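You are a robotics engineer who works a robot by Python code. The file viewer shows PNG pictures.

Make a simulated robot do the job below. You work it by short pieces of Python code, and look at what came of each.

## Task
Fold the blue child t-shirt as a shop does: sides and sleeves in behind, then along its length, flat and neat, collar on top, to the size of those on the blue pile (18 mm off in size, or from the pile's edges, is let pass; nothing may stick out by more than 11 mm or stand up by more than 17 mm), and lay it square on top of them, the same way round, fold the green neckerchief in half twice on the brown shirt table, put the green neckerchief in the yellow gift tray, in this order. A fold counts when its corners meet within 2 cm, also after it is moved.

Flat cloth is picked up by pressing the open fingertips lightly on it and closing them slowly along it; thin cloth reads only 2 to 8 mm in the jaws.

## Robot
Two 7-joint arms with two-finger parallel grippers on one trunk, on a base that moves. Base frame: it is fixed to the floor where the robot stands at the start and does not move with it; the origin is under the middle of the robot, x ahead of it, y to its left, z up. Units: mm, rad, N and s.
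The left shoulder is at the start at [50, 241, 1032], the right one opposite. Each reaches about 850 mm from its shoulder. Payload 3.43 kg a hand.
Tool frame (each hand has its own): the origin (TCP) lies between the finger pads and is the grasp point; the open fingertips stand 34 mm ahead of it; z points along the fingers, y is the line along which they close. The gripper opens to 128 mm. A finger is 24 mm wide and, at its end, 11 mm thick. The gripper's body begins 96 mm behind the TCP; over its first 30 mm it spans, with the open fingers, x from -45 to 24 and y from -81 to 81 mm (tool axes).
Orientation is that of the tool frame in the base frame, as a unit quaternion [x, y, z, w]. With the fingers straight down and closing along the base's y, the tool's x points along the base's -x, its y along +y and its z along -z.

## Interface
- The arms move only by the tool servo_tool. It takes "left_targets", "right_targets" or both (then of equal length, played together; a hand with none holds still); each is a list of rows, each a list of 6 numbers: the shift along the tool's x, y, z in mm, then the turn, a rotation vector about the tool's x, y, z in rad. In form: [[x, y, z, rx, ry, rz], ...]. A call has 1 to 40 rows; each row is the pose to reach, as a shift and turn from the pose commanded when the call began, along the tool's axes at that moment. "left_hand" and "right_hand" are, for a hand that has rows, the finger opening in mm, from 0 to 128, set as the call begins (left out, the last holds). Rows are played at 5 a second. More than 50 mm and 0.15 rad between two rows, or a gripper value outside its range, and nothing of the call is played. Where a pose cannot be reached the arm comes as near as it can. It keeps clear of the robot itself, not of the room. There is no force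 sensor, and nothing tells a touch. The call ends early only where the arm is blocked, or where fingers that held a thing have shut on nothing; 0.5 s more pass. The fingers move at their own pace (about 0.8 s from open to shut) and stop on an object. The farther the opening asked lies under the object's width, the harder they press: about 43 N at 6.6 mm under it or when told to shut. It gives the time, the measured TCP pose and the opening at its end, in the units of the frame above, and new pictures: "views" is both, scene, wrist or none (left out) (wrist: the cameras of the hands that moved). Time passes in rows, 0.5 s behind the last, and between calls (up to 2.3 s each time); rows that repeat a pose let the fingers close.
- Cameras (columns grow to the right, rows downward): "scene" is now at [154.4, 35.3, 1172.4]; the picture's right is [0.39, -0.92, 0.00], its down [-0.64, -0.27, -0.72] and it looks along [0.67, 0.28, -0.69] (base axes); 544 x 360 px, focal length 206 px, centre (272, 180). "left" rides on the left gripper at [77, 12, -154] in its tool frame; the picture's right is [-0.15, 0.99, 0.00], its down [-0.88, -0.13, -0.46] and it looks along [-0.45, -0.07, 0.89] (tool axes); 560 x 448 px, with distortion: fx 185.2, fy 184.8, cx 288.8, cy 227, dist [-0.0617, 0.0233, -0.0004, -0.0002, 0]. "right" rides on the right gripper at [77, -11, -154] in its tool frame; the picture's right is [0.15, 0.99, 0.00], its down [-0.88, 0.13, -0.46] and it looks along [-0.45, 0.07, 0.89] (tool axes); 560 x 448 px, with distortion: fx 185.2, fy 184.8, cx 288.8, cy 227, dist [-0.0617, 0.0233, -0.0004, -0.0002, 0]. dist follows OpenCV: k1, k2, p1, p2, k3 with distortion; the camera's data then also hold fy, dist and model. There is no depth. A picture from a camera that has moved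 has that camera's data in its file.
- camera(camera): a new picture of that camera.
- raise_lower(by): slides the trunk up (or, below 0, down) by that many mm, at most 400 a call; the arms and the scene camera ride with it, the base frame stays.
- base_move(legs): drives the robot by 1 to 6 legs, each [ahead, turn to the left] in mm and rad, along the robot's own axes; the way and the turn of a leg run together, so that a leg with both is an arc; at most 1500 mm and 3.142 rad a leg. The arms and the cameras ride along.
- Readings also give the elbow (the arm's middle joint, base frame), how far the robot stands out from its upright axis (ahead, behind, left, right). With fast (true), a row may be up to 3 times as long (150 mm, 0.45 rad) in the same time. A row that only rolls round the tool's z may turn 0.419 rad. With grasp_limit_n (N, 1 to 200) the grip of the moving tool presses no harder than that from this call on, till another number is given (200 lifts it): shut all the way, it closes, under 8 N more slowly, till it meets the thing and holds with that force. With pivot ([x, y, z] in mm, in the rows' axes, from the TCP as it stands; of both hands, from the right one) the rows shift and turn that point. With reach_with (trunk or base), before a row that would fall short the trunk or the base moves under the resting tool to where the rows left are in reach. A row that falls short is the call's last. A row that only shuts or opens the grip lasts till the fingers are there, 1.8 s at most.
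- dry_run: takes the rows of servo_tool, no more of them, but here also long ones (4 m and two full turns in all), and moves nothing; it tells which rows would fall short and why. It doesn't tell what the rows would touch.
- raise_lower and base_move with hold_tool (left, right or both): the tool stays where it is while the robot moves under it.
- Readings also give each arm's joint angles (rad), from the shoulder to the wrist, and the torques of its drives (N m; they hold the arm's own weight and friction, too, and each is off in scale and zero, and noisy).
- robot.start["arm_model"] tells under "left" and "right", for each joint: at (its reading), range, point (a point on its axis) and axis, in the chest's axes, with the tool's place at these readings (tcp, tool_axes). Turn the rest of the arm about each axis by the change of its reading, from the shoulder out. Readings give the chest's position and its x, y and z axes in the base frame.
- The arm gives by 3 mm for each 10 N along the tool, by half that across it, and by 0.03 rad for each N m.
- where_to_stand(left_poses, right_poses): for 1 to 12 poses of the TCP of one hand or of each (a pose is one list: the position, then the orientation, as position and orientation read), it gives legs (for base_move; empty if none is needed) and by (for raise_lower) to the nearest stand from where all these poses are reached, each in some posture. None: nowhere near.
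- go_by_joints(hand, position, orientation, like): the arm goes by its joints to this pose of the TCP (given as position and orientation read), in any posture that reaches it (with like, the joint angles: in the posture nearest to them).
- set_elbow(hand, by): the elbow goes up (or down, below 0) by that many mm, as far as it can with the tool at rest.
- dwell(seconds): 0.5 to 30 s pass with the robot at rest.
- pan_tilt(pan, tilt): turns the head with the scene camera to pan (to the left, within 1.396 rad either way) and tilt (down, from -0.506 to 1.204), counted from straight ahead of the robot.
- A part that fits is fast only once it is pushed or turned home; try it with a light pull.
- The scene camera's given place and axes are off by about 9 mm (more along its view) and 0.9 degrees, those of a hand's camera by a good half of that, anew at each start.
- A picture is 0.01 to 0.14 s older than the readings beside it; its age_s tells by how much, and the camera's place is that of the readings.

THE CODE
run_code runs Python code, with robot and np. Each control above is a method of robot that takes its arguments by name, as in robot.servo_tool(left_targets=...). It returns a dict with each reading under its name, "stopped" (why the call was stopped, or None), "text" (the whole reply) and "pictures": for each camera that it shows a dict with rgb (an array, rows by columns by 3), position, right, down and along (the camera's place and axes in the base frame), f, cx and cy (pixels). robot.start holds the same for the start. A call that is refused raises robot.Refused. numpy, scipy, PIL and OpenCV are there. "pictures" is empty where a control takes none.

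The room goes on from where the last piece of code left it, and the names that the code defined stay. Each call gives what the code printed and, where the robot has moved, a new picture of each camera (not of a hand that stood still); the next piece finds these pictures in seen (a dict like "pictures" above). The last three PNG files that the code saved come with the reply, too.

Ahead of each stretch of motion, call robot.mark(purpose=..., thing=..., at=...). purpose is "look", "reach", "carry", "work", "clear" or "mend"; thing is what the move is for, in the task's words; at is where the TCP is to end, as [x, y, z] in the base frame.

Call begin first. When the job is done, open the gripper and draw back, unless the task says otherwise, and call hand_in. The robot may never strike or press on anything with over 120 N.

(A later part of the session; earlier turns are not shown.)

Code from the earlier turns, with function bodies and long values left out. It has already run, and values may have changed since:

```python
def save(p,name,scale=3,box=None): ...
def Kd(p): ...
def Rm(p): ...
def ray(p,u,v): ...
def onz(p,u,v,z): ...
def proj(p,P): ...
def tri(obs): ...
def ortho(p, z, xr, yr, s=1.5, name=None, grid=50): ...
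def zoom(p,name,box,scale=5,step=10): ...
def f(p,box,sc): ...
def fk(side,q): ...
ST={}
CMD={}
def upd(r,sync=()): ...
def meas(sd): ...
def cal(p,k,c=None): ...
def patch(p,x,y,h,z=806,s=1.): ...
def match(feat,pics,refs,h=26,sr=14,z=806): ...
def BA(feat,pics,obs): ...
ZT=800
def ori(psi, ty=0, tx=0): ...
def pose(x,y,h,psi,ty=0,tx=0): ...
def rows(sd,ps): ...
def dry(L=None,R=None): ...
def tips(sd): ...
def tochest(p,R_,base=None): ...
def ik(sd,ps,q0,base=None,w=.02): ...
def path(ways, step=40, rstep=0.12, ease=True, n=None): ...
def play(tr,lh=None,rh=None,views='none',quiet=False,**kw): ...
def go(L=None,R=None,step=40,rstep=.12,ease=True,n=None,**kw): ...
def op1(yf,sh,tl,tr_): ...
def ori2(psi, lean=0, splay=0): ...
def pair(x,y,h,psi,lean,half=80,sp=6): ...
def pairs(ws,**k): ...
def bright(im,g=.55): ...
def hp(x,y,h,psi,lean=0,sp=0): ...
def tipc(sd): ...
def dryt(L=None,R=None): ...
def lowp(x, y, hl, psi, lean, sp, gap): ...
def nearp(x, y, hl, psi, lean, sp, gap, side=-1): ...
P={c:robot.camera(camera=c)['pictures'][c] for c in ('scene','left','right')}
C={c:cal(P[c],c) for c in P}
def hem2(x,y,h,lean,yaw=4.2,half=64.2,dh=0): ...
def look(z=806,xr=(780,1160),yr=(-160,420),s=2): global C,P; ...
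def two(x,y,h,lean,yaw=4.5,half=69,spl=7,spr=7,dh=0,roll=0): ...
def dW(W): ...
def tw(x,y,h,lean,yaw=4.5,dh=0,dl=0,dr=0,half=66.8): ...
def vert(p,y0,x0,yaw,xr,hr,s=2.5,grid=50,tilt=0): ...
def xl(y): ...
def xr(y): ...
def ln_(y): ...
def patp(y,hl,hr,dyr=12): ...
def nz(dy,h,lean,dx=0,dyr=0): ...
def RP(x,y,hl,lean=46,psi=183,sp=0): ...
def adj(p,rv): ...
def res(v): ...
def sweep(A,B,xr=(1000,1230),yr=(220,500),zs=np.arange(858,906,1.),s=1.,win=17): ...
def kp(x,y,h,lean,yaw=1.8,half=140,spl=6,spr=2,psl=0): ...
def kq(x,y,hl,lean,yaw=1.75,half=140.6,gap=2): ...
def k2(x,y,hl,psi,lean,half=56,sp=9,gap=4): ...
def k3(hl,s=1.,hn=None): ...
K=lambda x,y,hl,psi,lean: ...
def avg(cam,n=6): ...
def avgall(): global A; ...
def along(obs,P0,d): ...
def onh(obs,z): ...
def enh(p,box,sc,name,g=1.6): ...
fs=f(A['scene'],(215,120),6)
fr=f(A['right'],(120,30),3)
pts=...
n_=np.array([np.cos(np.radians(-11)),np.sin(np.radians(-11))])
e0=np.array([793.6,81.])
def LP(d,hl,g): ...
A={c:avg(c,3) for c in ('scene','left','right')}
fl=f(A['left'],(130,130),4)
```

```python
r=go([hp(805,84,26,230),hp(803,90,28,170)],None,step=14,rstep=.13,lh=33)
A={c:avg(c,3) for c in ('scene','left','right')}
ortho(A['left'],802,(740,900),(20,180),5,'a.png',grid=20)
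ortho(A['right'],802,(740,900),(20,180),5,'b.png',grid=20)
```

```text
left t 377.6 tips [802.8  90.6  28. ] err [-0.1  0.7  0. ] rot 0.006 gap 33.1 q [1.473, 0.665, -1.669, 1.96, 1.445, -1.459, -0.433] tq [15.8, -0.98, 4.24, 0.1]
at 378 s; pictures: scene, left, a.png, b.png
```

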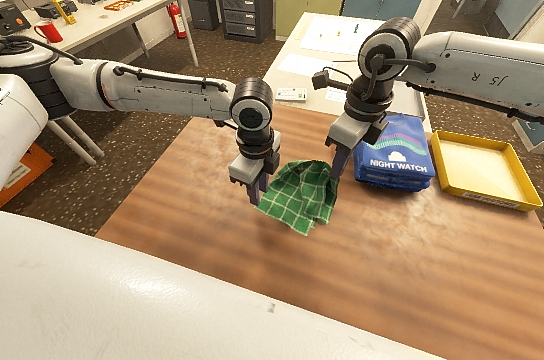

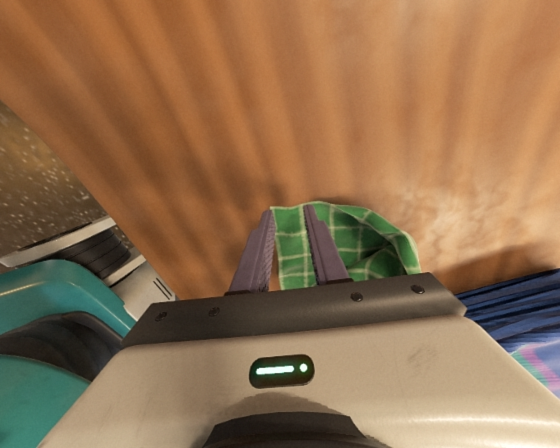

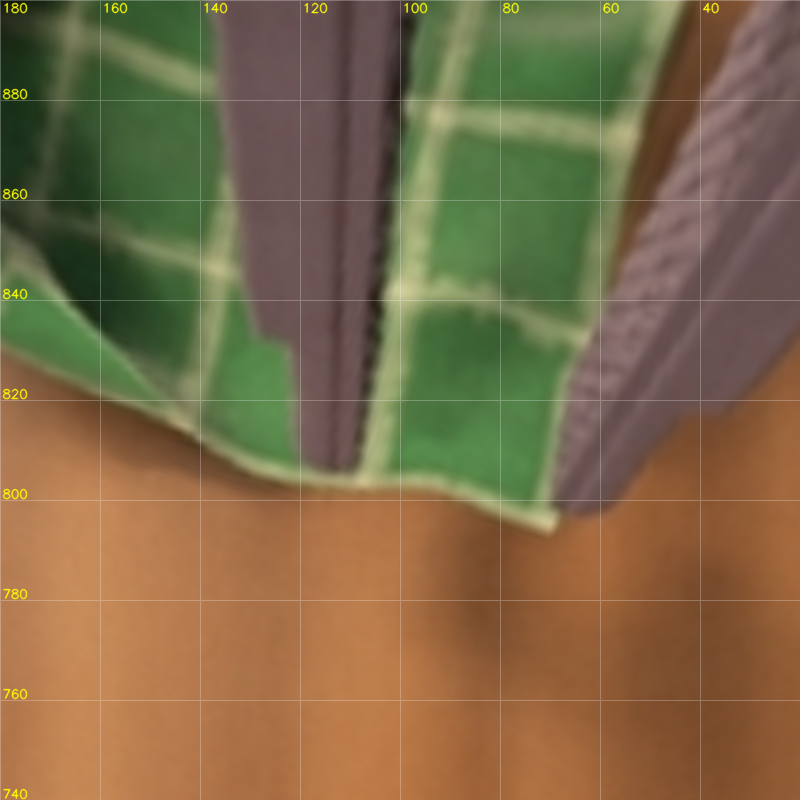

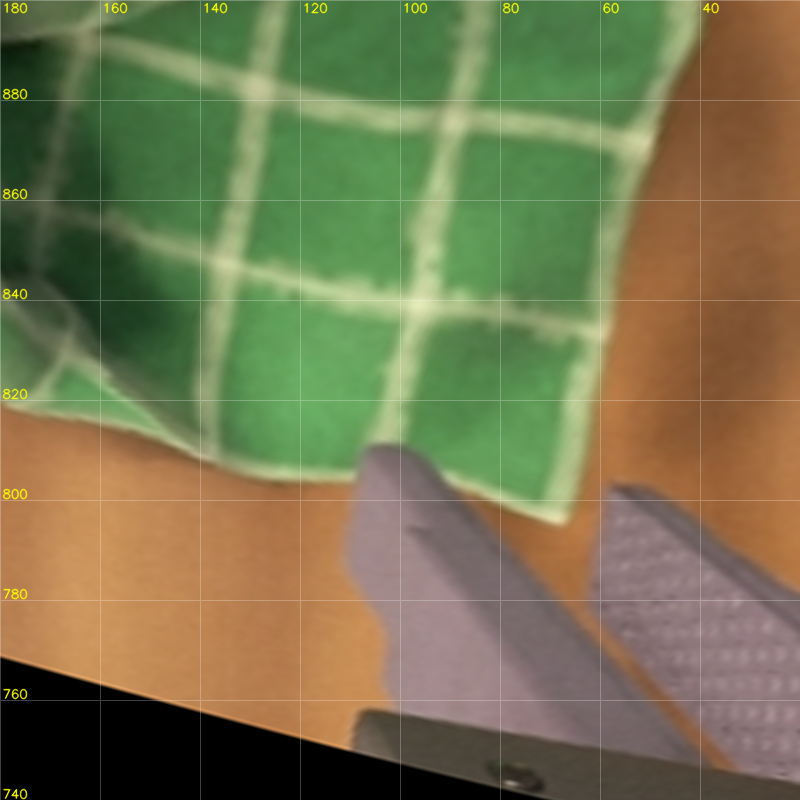

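```python
r=go([lowp(809,93,12,170,0,0,33),lowp(809,93,-0.5,170,0,0,33)],None,step=12)
r=play({'left':[CMD['left']]},lh=0,grasp_limit_n=7.5)
A={c:avg(c,3) for c in ('scene','left','right')}
enh(A['right'],(140,30,340,220),5,'b.png',1.1);enh(A['scene'],(235,140,355,250),8,'a.png',1.0);enh(A['left'],(220,150,420,300),5,'c.png',1.0)
```

```text
left t 378.7 tips [808.6  92.9   1.6] err [-0.3  0.1  2.1] rot 0.009 gap 33.1 q [1.422, 0.635, -1.693, 1.92, 1.389, -1.419, -0.431] tq [14.57, -0.42, 3.63, 0.34]
left t 381.4 tips [809.3  93.3   1.7] err [0.2 0.3 2.2] rot 0.003 gap 2.0 q [1.454, 0.637, -1.721, 1.927, 1.407, -1.398, -0.429] tq [14.5, -1.14, 3.48, -0.25]
at 382 s; pictures: scene, left, b.png, a.png, c.png
```

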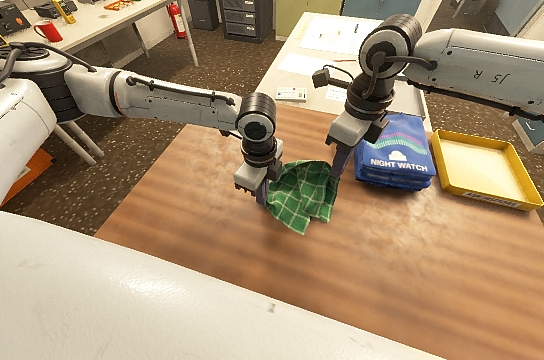

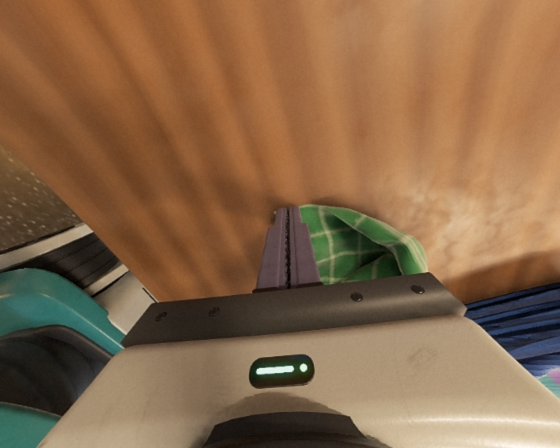

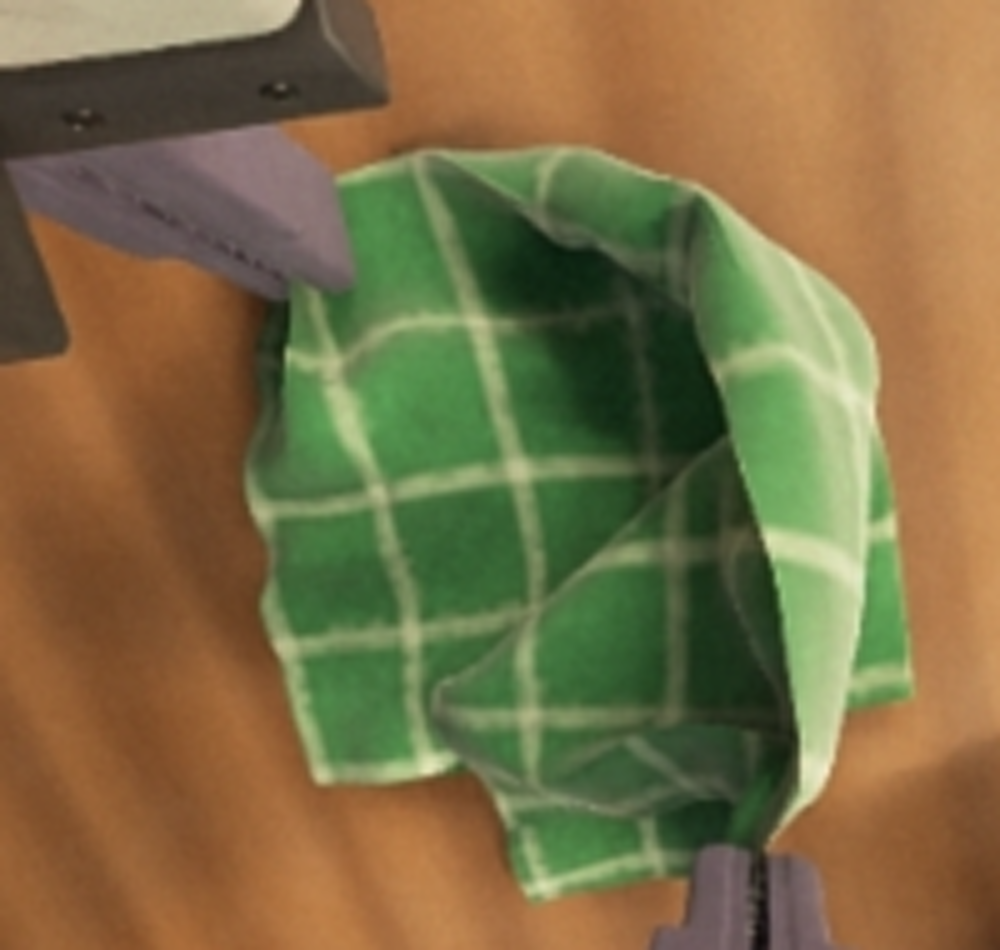

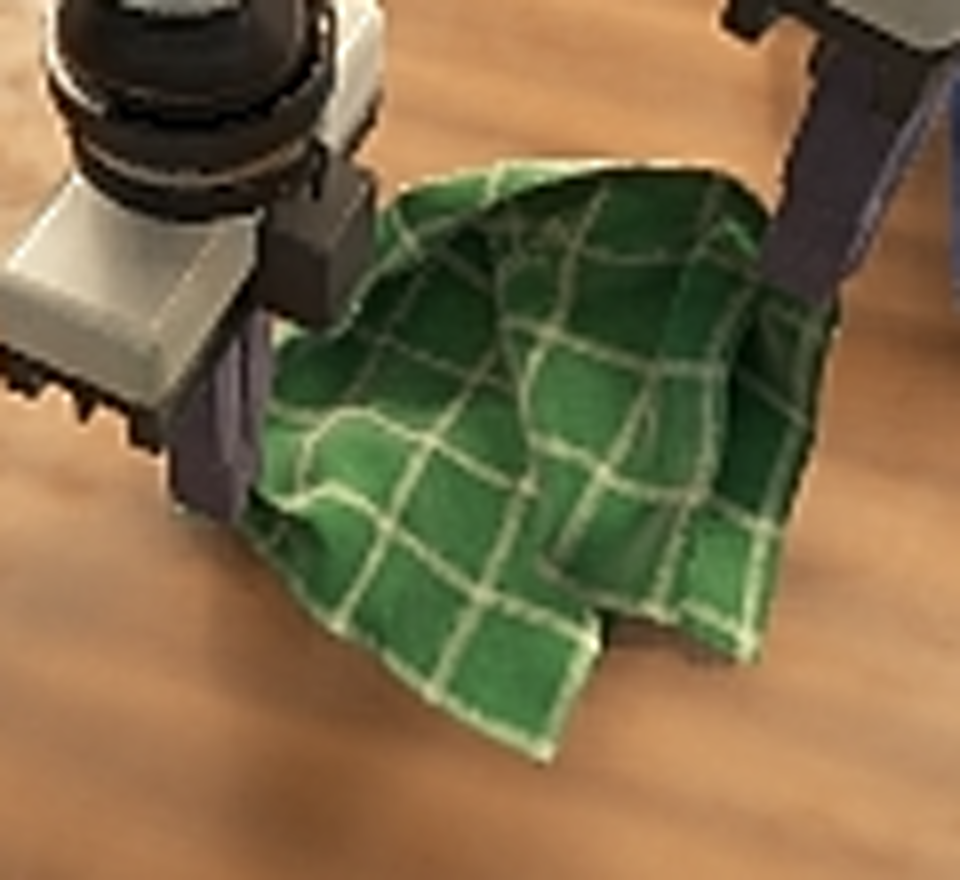

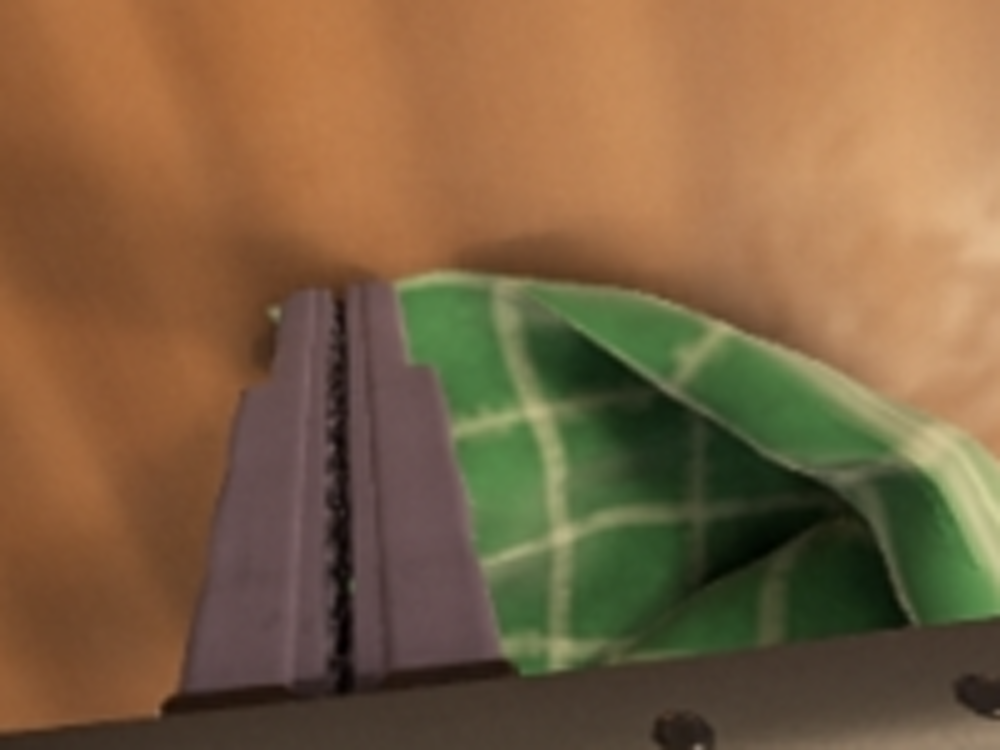

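```python
L=[hp(806,93,20,168),hp(798,92,60,156),hp(780,85,125,130),hp(762,62,190,102),hp(757,35,202,88)]
R=[hp(976,162,104,157),hp(986,153,130,163),hp(1004,128,172,172),hp(1017,74,200,180),hp(1021,35,202,180,-4)]
t=dryt(L,R);print(t)
if 'every row' in t:
    robot.mark(purpose='mend',thing='green neckerchief',at=[1021,37,ZT+236])
    r=go(L,R,step=22,rstep=.11,lh=0,rh=0,grasp_limit_n=20)
    print(ST['left_elbow'],ST['right_elbow'])
    look()
    enh(P['right'],(120,0,460,300),3,'b.png',1.1);enh(P['scene'],(180,120,420,320),4.5,'a.png',.8);enh(P['left'],(150,100,500,300),3,'c.png',1.0)
```

```text
every row is in reach
left t 385.1 tips [757.1  35.4 201.9] err [ 0.1  0.6 -0.1] rot 0.007 gap 2.0 q [1.782, 0.86, -1.408, 2.164, 1.876, -1.756, -1.829] tq [13.34, -1.41, 3.71, -1.59]
right t 385.1 tips [1020.6   34.9  201.8] err [-0.5 -0.3 -0.2] rot 0.007 gap 2.0 q [1.841, 0.518, -1.499, 1.983, -1.206, 1.67, -0.077] tq [10.31, 0.54, 7.71, -1.81]
[474.0, -47.0, 1211.0] [1315.0, 8.0, 1238.1]
at 386 s; pictures: scene, right, left, b.png, a.png, c.png
```

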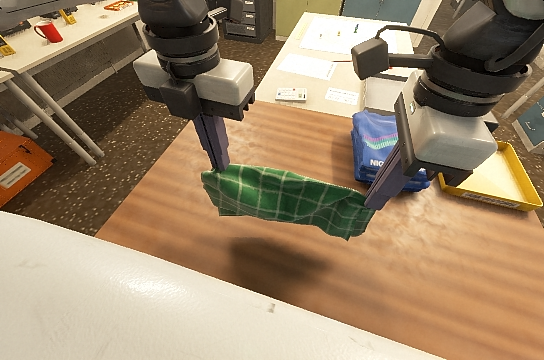

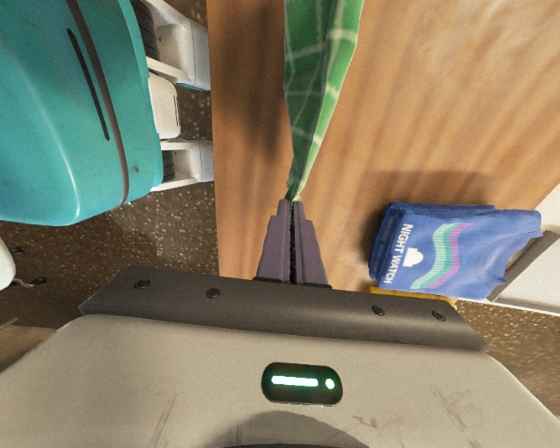

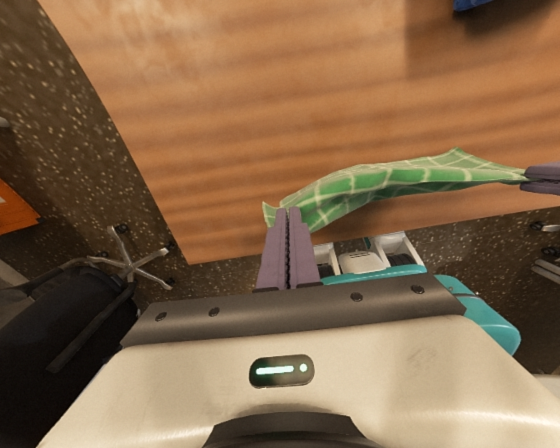

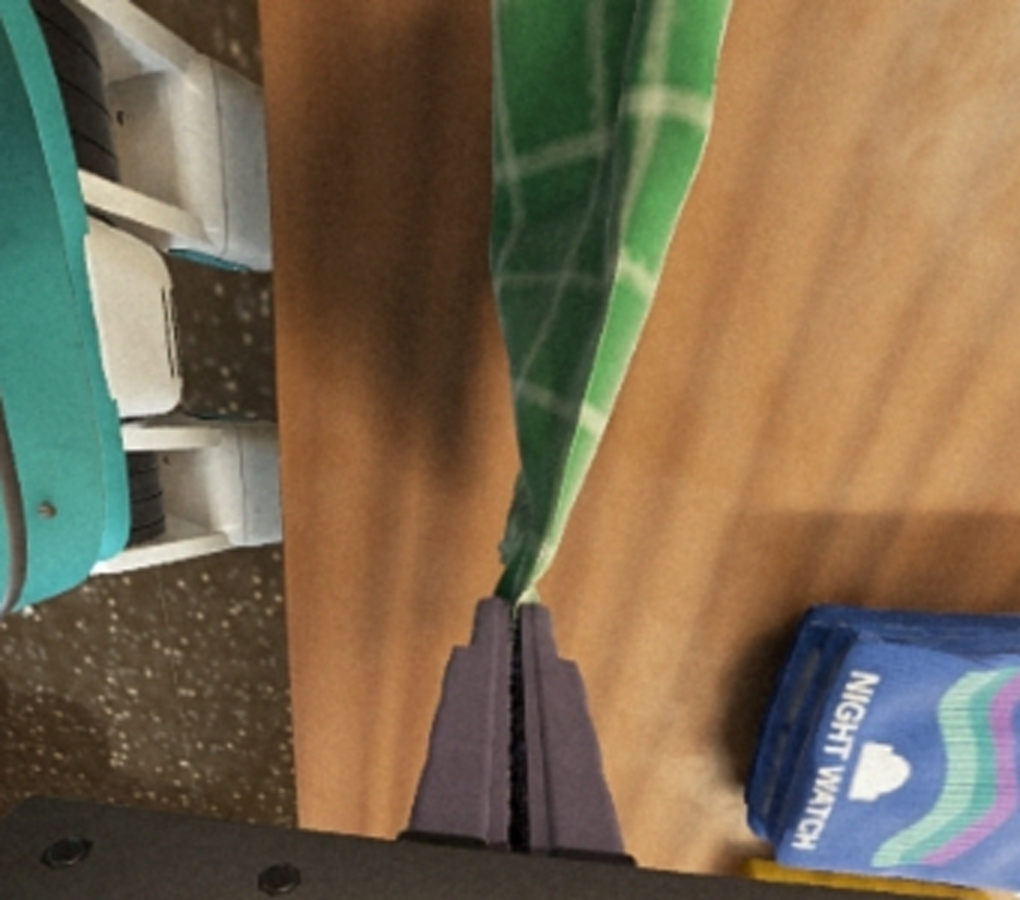

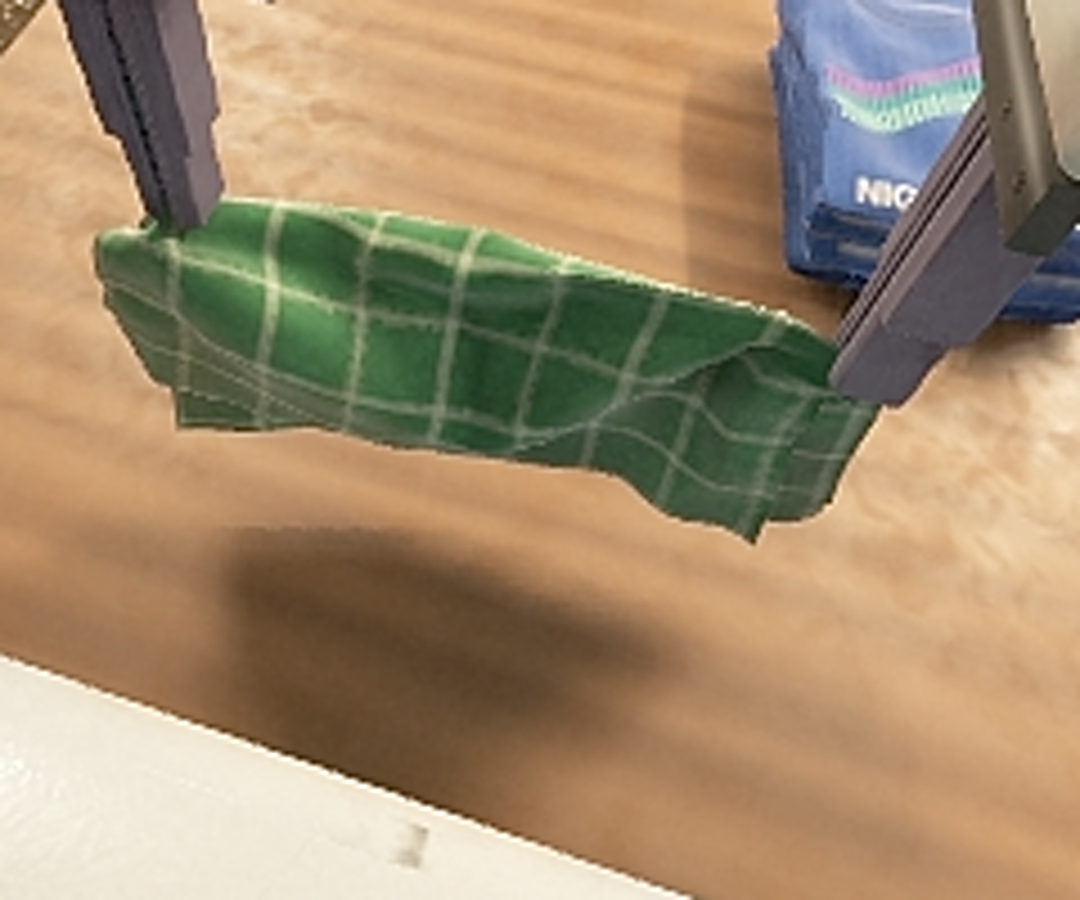

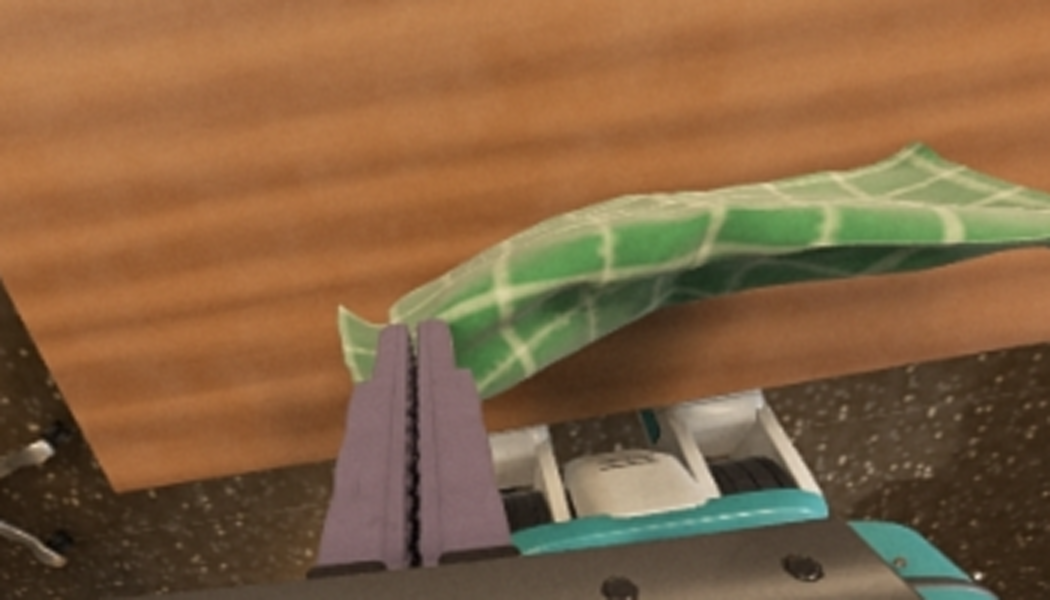

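```python
def H(y,h,le,spl=0,xl=752,xr=1026):
    return hp(xl,y-2,h,88,0,spl),hp(xr,y,h+2,180,le)
for y0,spl in ((-60,0),(-60,-8),(-60,-14),(-45,0),(-45,-8)):
    W=[H(0,192,-12,spl/2),H(y0,176,-22,spl),H(y0+8,152,-26,spl),H(y0+70,138,-26,spl/2),H(y0+120,116,-26),H(y0+165,74,-26),H(y0+220,24,-22),H(y0+244,7,-18)]
    print(y0,spl,dW(W)[:200])
fs=f(C['scene'],(180,120),4.5);fl=f(C['left'],(150,100),3)
print(tri([fs(178,430),fl(341,305)]))
```

```text
-60 0 left hand would fall short: row 2, 3 (row 2: joint 4 at its end (1 is at the shoulder); short by 5.0 mm and 0.0 rad; another posture of the arm reaches the last pose; with reach_with the robot looks f
-60 -8 every row is in reach
-60 -14 every row is in reach
-45 0 every row is in reach
-45 -8 every row is in reach
(array([714.8501,   7.5358, 828.4076]), [array([-6.5, -0.9]), array([ 6.7, -3.8])])
at 386 s; pictures: scene
```

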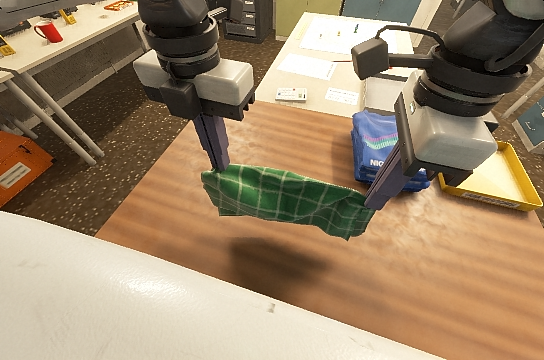

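```python
y0=-60;spl=-8
W=[H(0,194,-12,spl/2),H(y0,178,-22,spl),H(y0+6,152,-26,spl),H(y0+70,140,-26,spl/2),H(y0+125,116,-26)]
robot.mark(purpose='work',thing='green neckerchief',at=[1026,80,ZT+149])
r=go([a for a,b in W],[b for a,b in W],step=18,rstep=.09)
look()
enh(P['right'],(120,0,460,300),3,'b.png',1.1);enh(P['scene'],(180,120,420,320),4.5,'a.png',.8);enh(P['left'],(150,100,560,300),2.7,'c.png',1.0)
```

```text
left t 389.6 tips [751.8  62.9 116.1] err [-0.1  0.1  0.1] rot 0.006 gap 2.0 q [1.606, 0.869, -1.522, 2.135, 1.634, -1.627, -1.904] tq [14.86, -0.9, 3.95, -0.69]
right t 389.6 tips [1026.1   64.8  117.4] err [ 0.1 -0.3 -0.6] rot 0.008 gap 2.0 q [1.595, 0.414, -1.607, 1.525, -1.14, 1.744, -0.426] tq [12.06, 0.5, 7.79, -0.25]
at 390 s; pictures: scene, right, left, b.png, a.png, c.png
```

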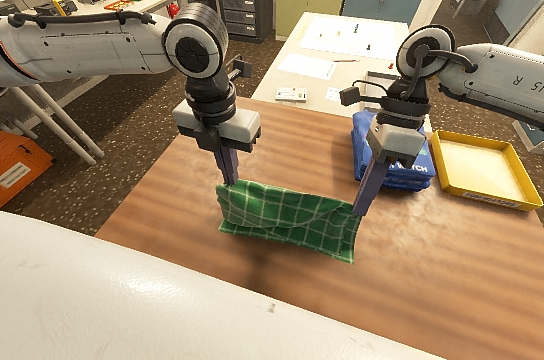

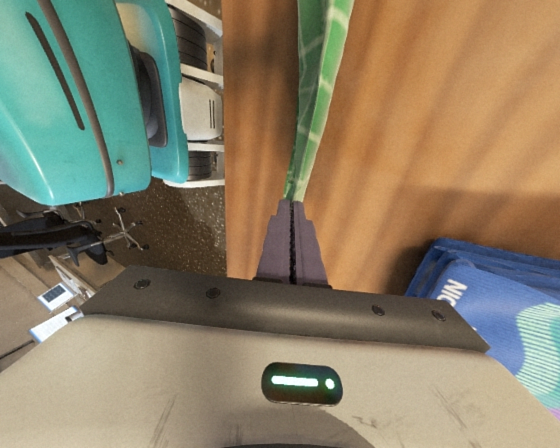

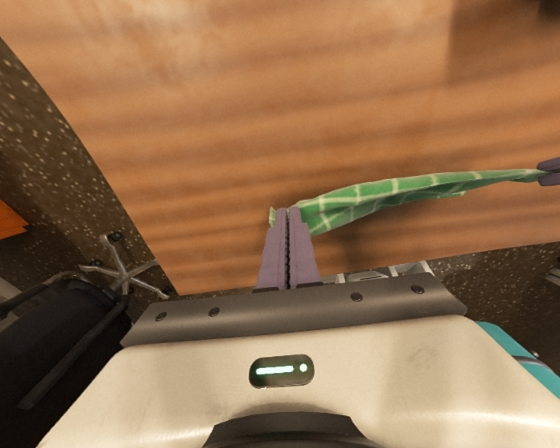

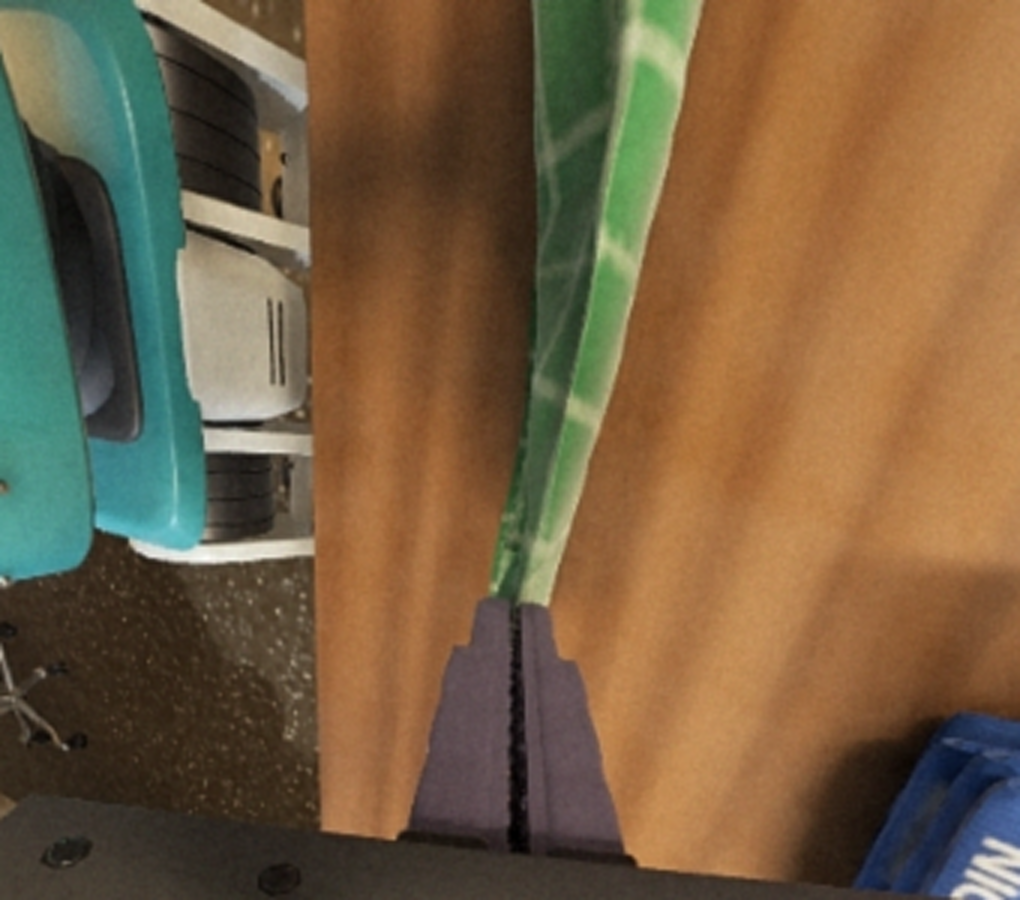

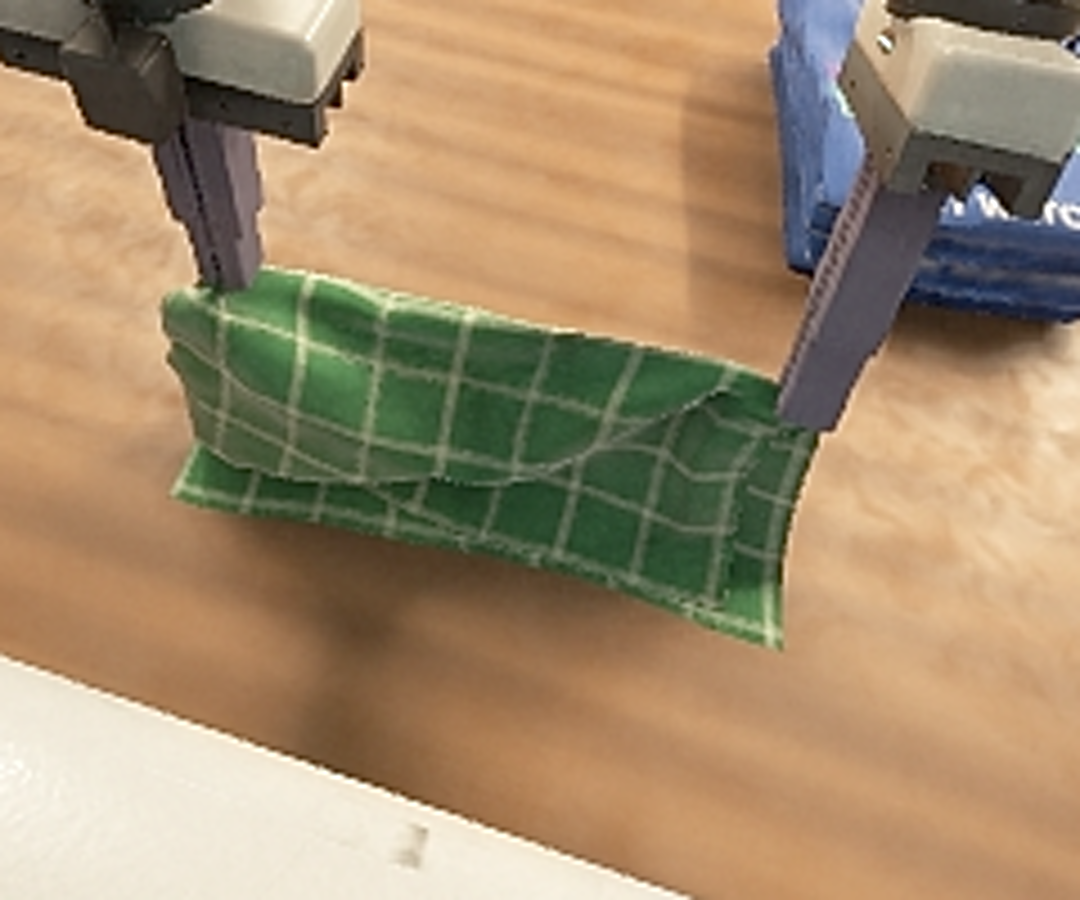

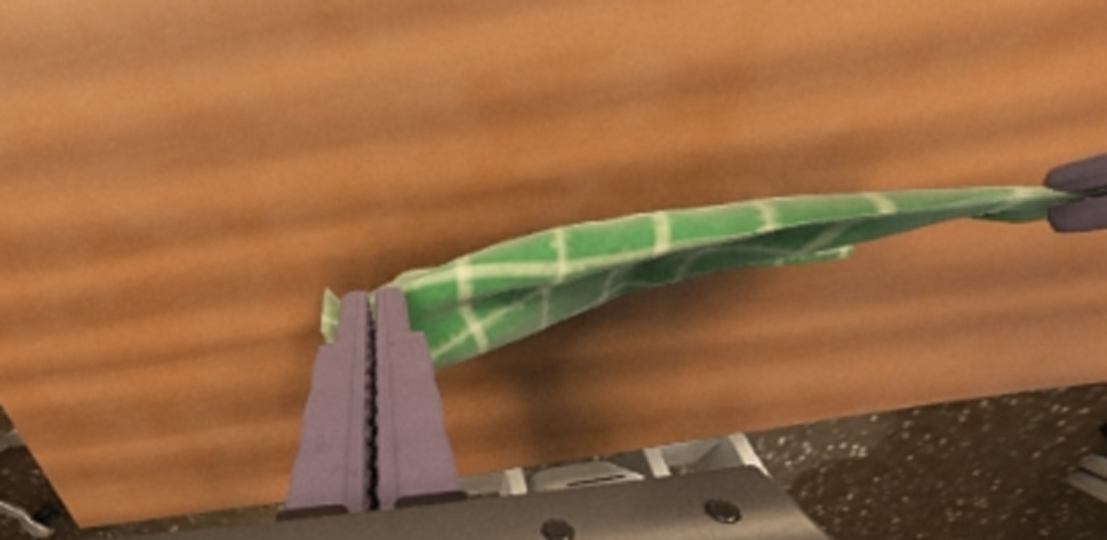

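```python
A={c:avg(c,8) for c in ('scene','left','right')}
enh(A['scene'],(205,170,295,250),11,'a.png',.65);enh(A['scene'],(280,185,370,272),11,'b.png',.65);enh(A['left'],(255,160,420,250),7,'c.png',.8)
```

```text
at 390 s; pictures: a.png, b.png, c.png
```

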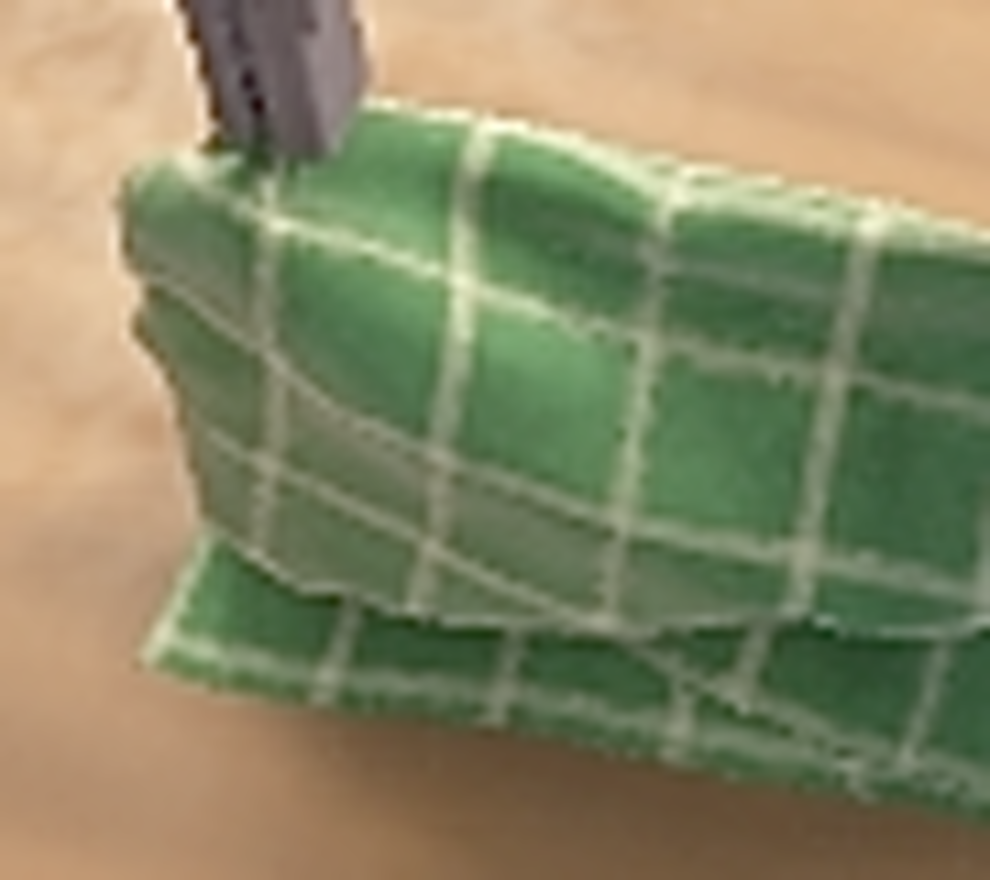

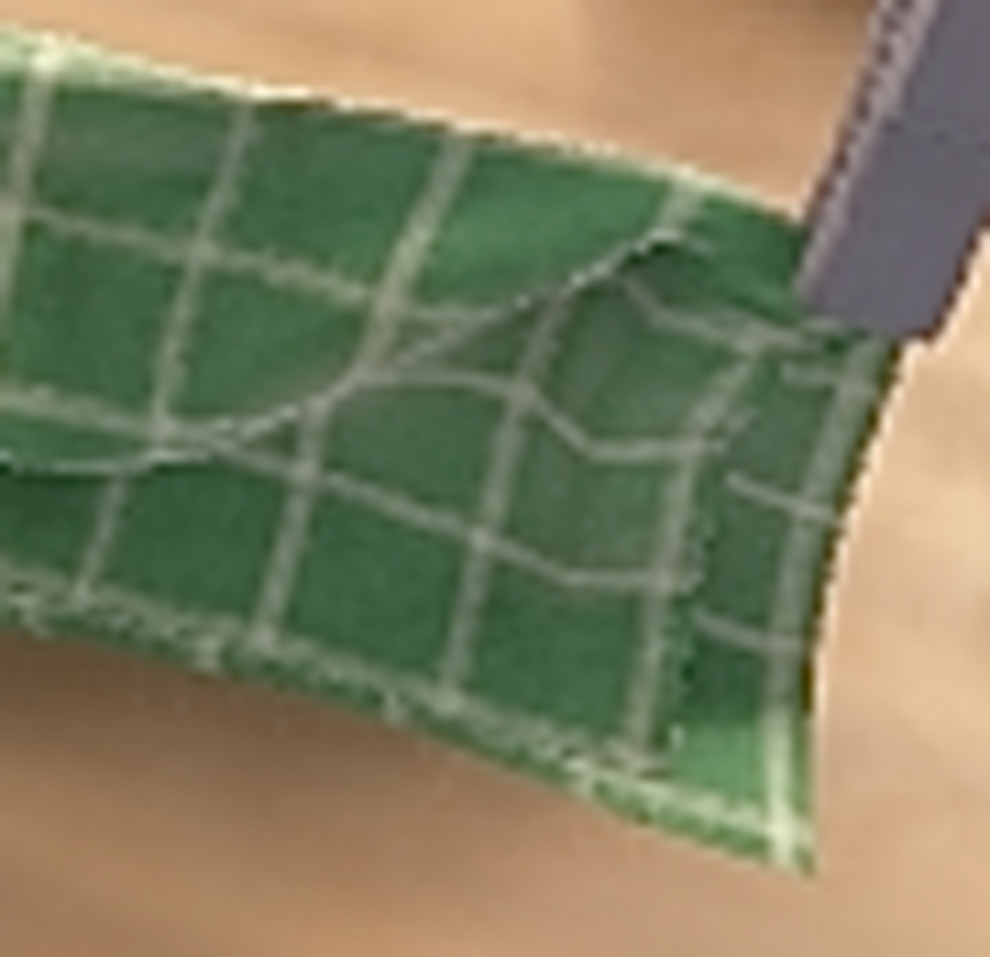

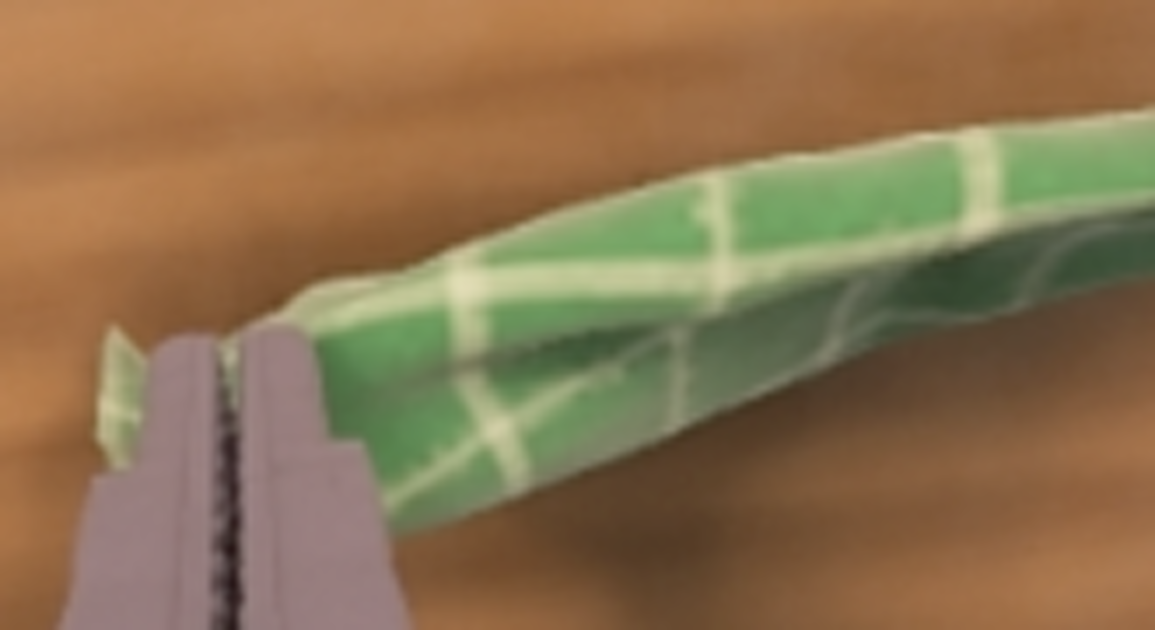

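```python
W=[H(108,82,-26),H(150,40,-24),H(176,14,-20),H(188,6,-18)]
print(dW(W))
robot.mark(purpose='work',thing='green neckerchief',at=[1026,198,ZT+40])
r=go([a for a,b in W],[b for a,b in W],step=16,rstep=.09)
A={c:avg(c,4) for c in ('scene','left','right')}
ortho(A['scene'],803,(690,1070),(-20,240),2.6,'a.png')
ortho(A['right'],803,(690,1070),(-20,240),2.6,'b.png')
ortho(A['left'],803,(690,1070),(-20,240),2.6,'c.png')
```

```text
every row is in reach
left t 392.6 tips [751.7 185.4   5.7] err [-0.3 -0.6 -0.3] rot 0.002 gap 2.0 q [1.419, 0.658, -1.625, 1.588, 1.447, -1.426, -2.231] tq [18.26, -0.05, 4.19, 0.32]
right t 392.6 tips [1026.8  188.     8.2] err [ 0.8 -0.2  0.3] rot 0.008 gap 2.0 q [1.45, 0.188, -1.696, 0.953, -1.368, 1.607, -0.81] tq [14.51, 0.31, 6.34, 0.29]
at 393 s; pictures: scene, right, left, a.png, b.png, c.png
```

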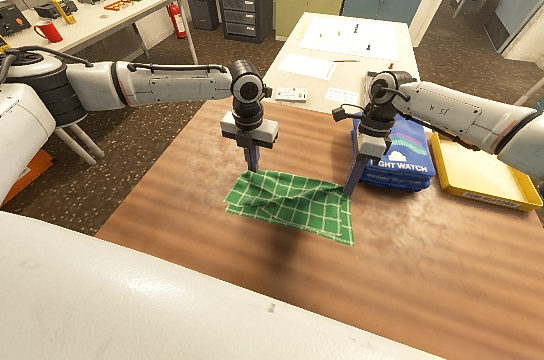

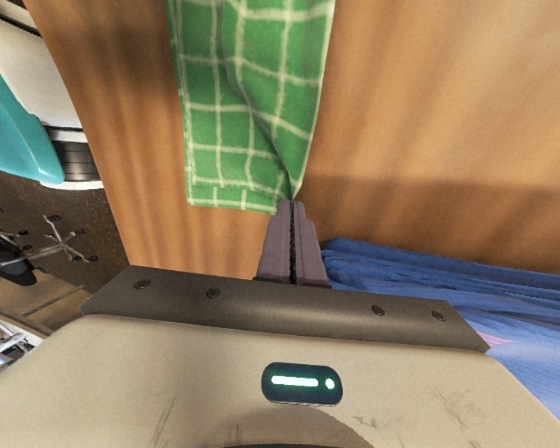

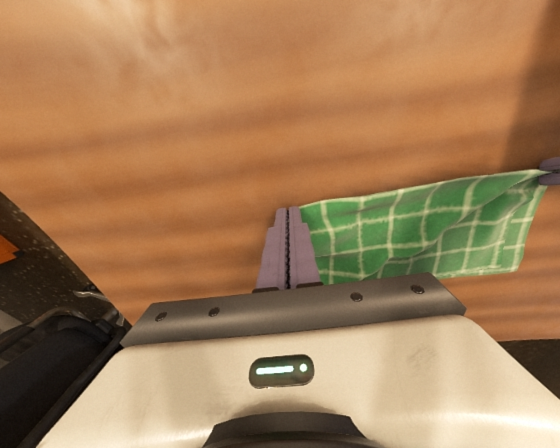

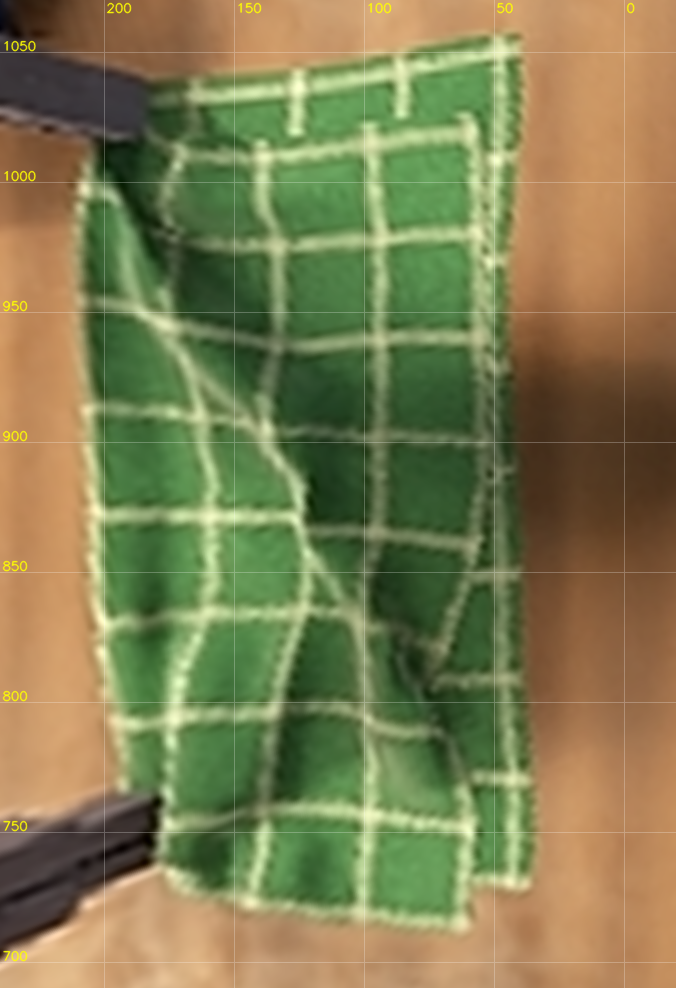

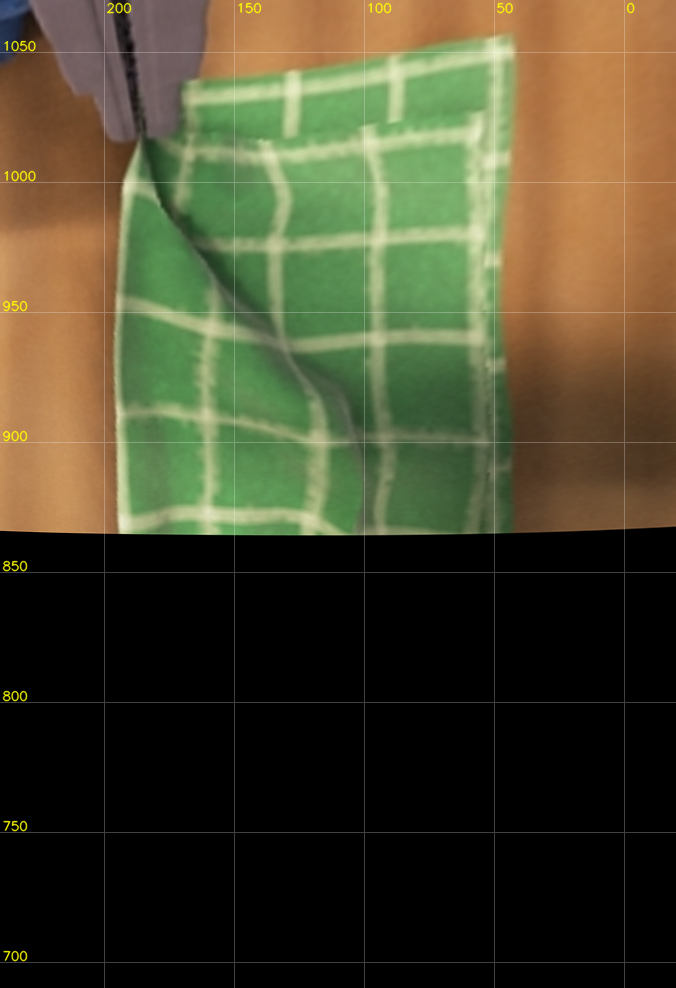

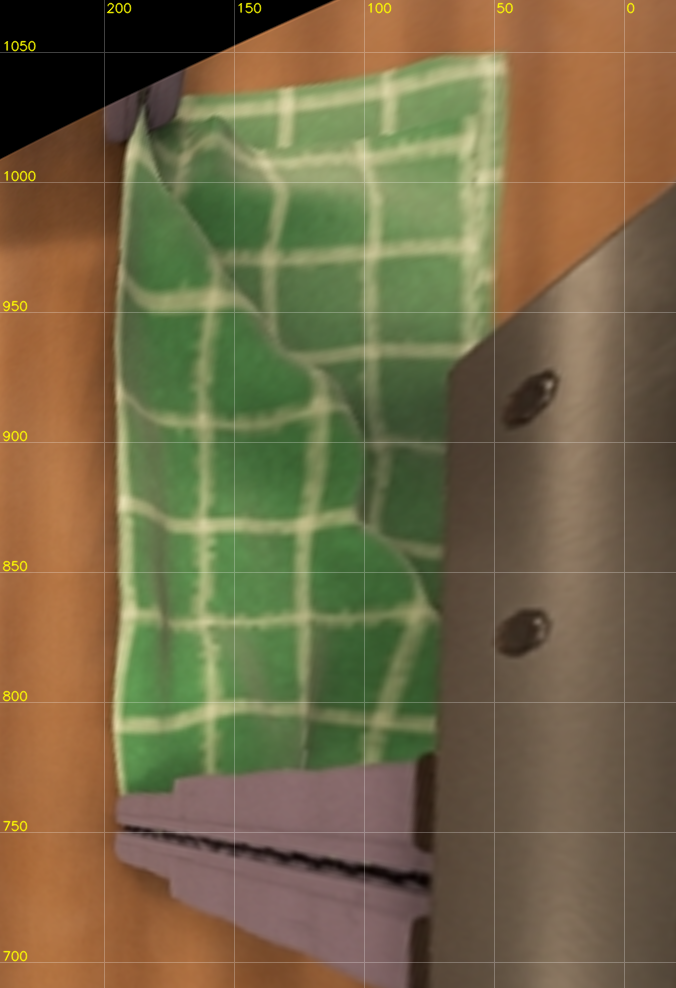

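```python
robot.mark(purpose='mend',thing='green neckerchief',at=[1008,82,ZT+84])
r=play({'left':[hp(752,186,3,88)],'right':[CMD['right']]},lh=33,rh=22,grasp_limit_n=30)
L=[hp(752,186,25,88),hp(750,170,58,88),hp(742,120,62,88),hp(737,82,50,88)]
R=[hp(1026,193,28,180,-13),hp(1022,180,62,178,-8),hp(1012,125,66,176,-3),hp(1008,82,50,176,0)]
t=dryt(L,R);print(t)
r=go(L,R,step=20,rstep=.1)
A={c:avg(c,4) for c in ('scene','left','right')}
ortho(A['scene'],803,(690,1070),(-20,240),2.6,'a.png')
ortho(A['right'],803,(690,1070),(-20,240),2.6,'b.png')
ortho(A['left'],803,(690,1070),(-20,240),2.6,'c.png')
```

```text
left t 394.1 tips [752.4 186.5   3.6] err [0.4 0.5 0.6] rot 0.002 gap 32.8 q [1.415, 0.654, -1.625, 1.581, 1.443, -1.421, -2.231] tq [19.39, -0.84, 4.52, 0.05]
right t 394.1 tips [1026.7  187.9    8.2] err [ 0.7 -0.3  0.3] rot 0.008 gap 22.2 q [1.45, 0.188, -1.696, 0.955, -1.368, 1.607, -0.808] tq [14.19, -0.1, 6.35, 0.01]
every row is in reach
left t 396.7 tips [737.3  81.9  50.6] err [ 0.2 -0.2  0.6] rot 0.006 gap 32.8 q [1.484, 0.895, -1.607, 2.072, 1.471, -1.503, -1.99] tq [15.04, -0.96, 4.34, 0.04]
right t 396.7 tips [1008.    81.7   49.4] err [-0.1 -0.2 -0.6] rot 0.004 gap 22.2 q [1.609, 0.459, -1.749, 1.909, -1.59, 1.41, -0.052] tq [11.44, 0.56, 8.39, 0.1]
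at 397 s; pictures: scene, right, left, a.png, b.png, c.png
```

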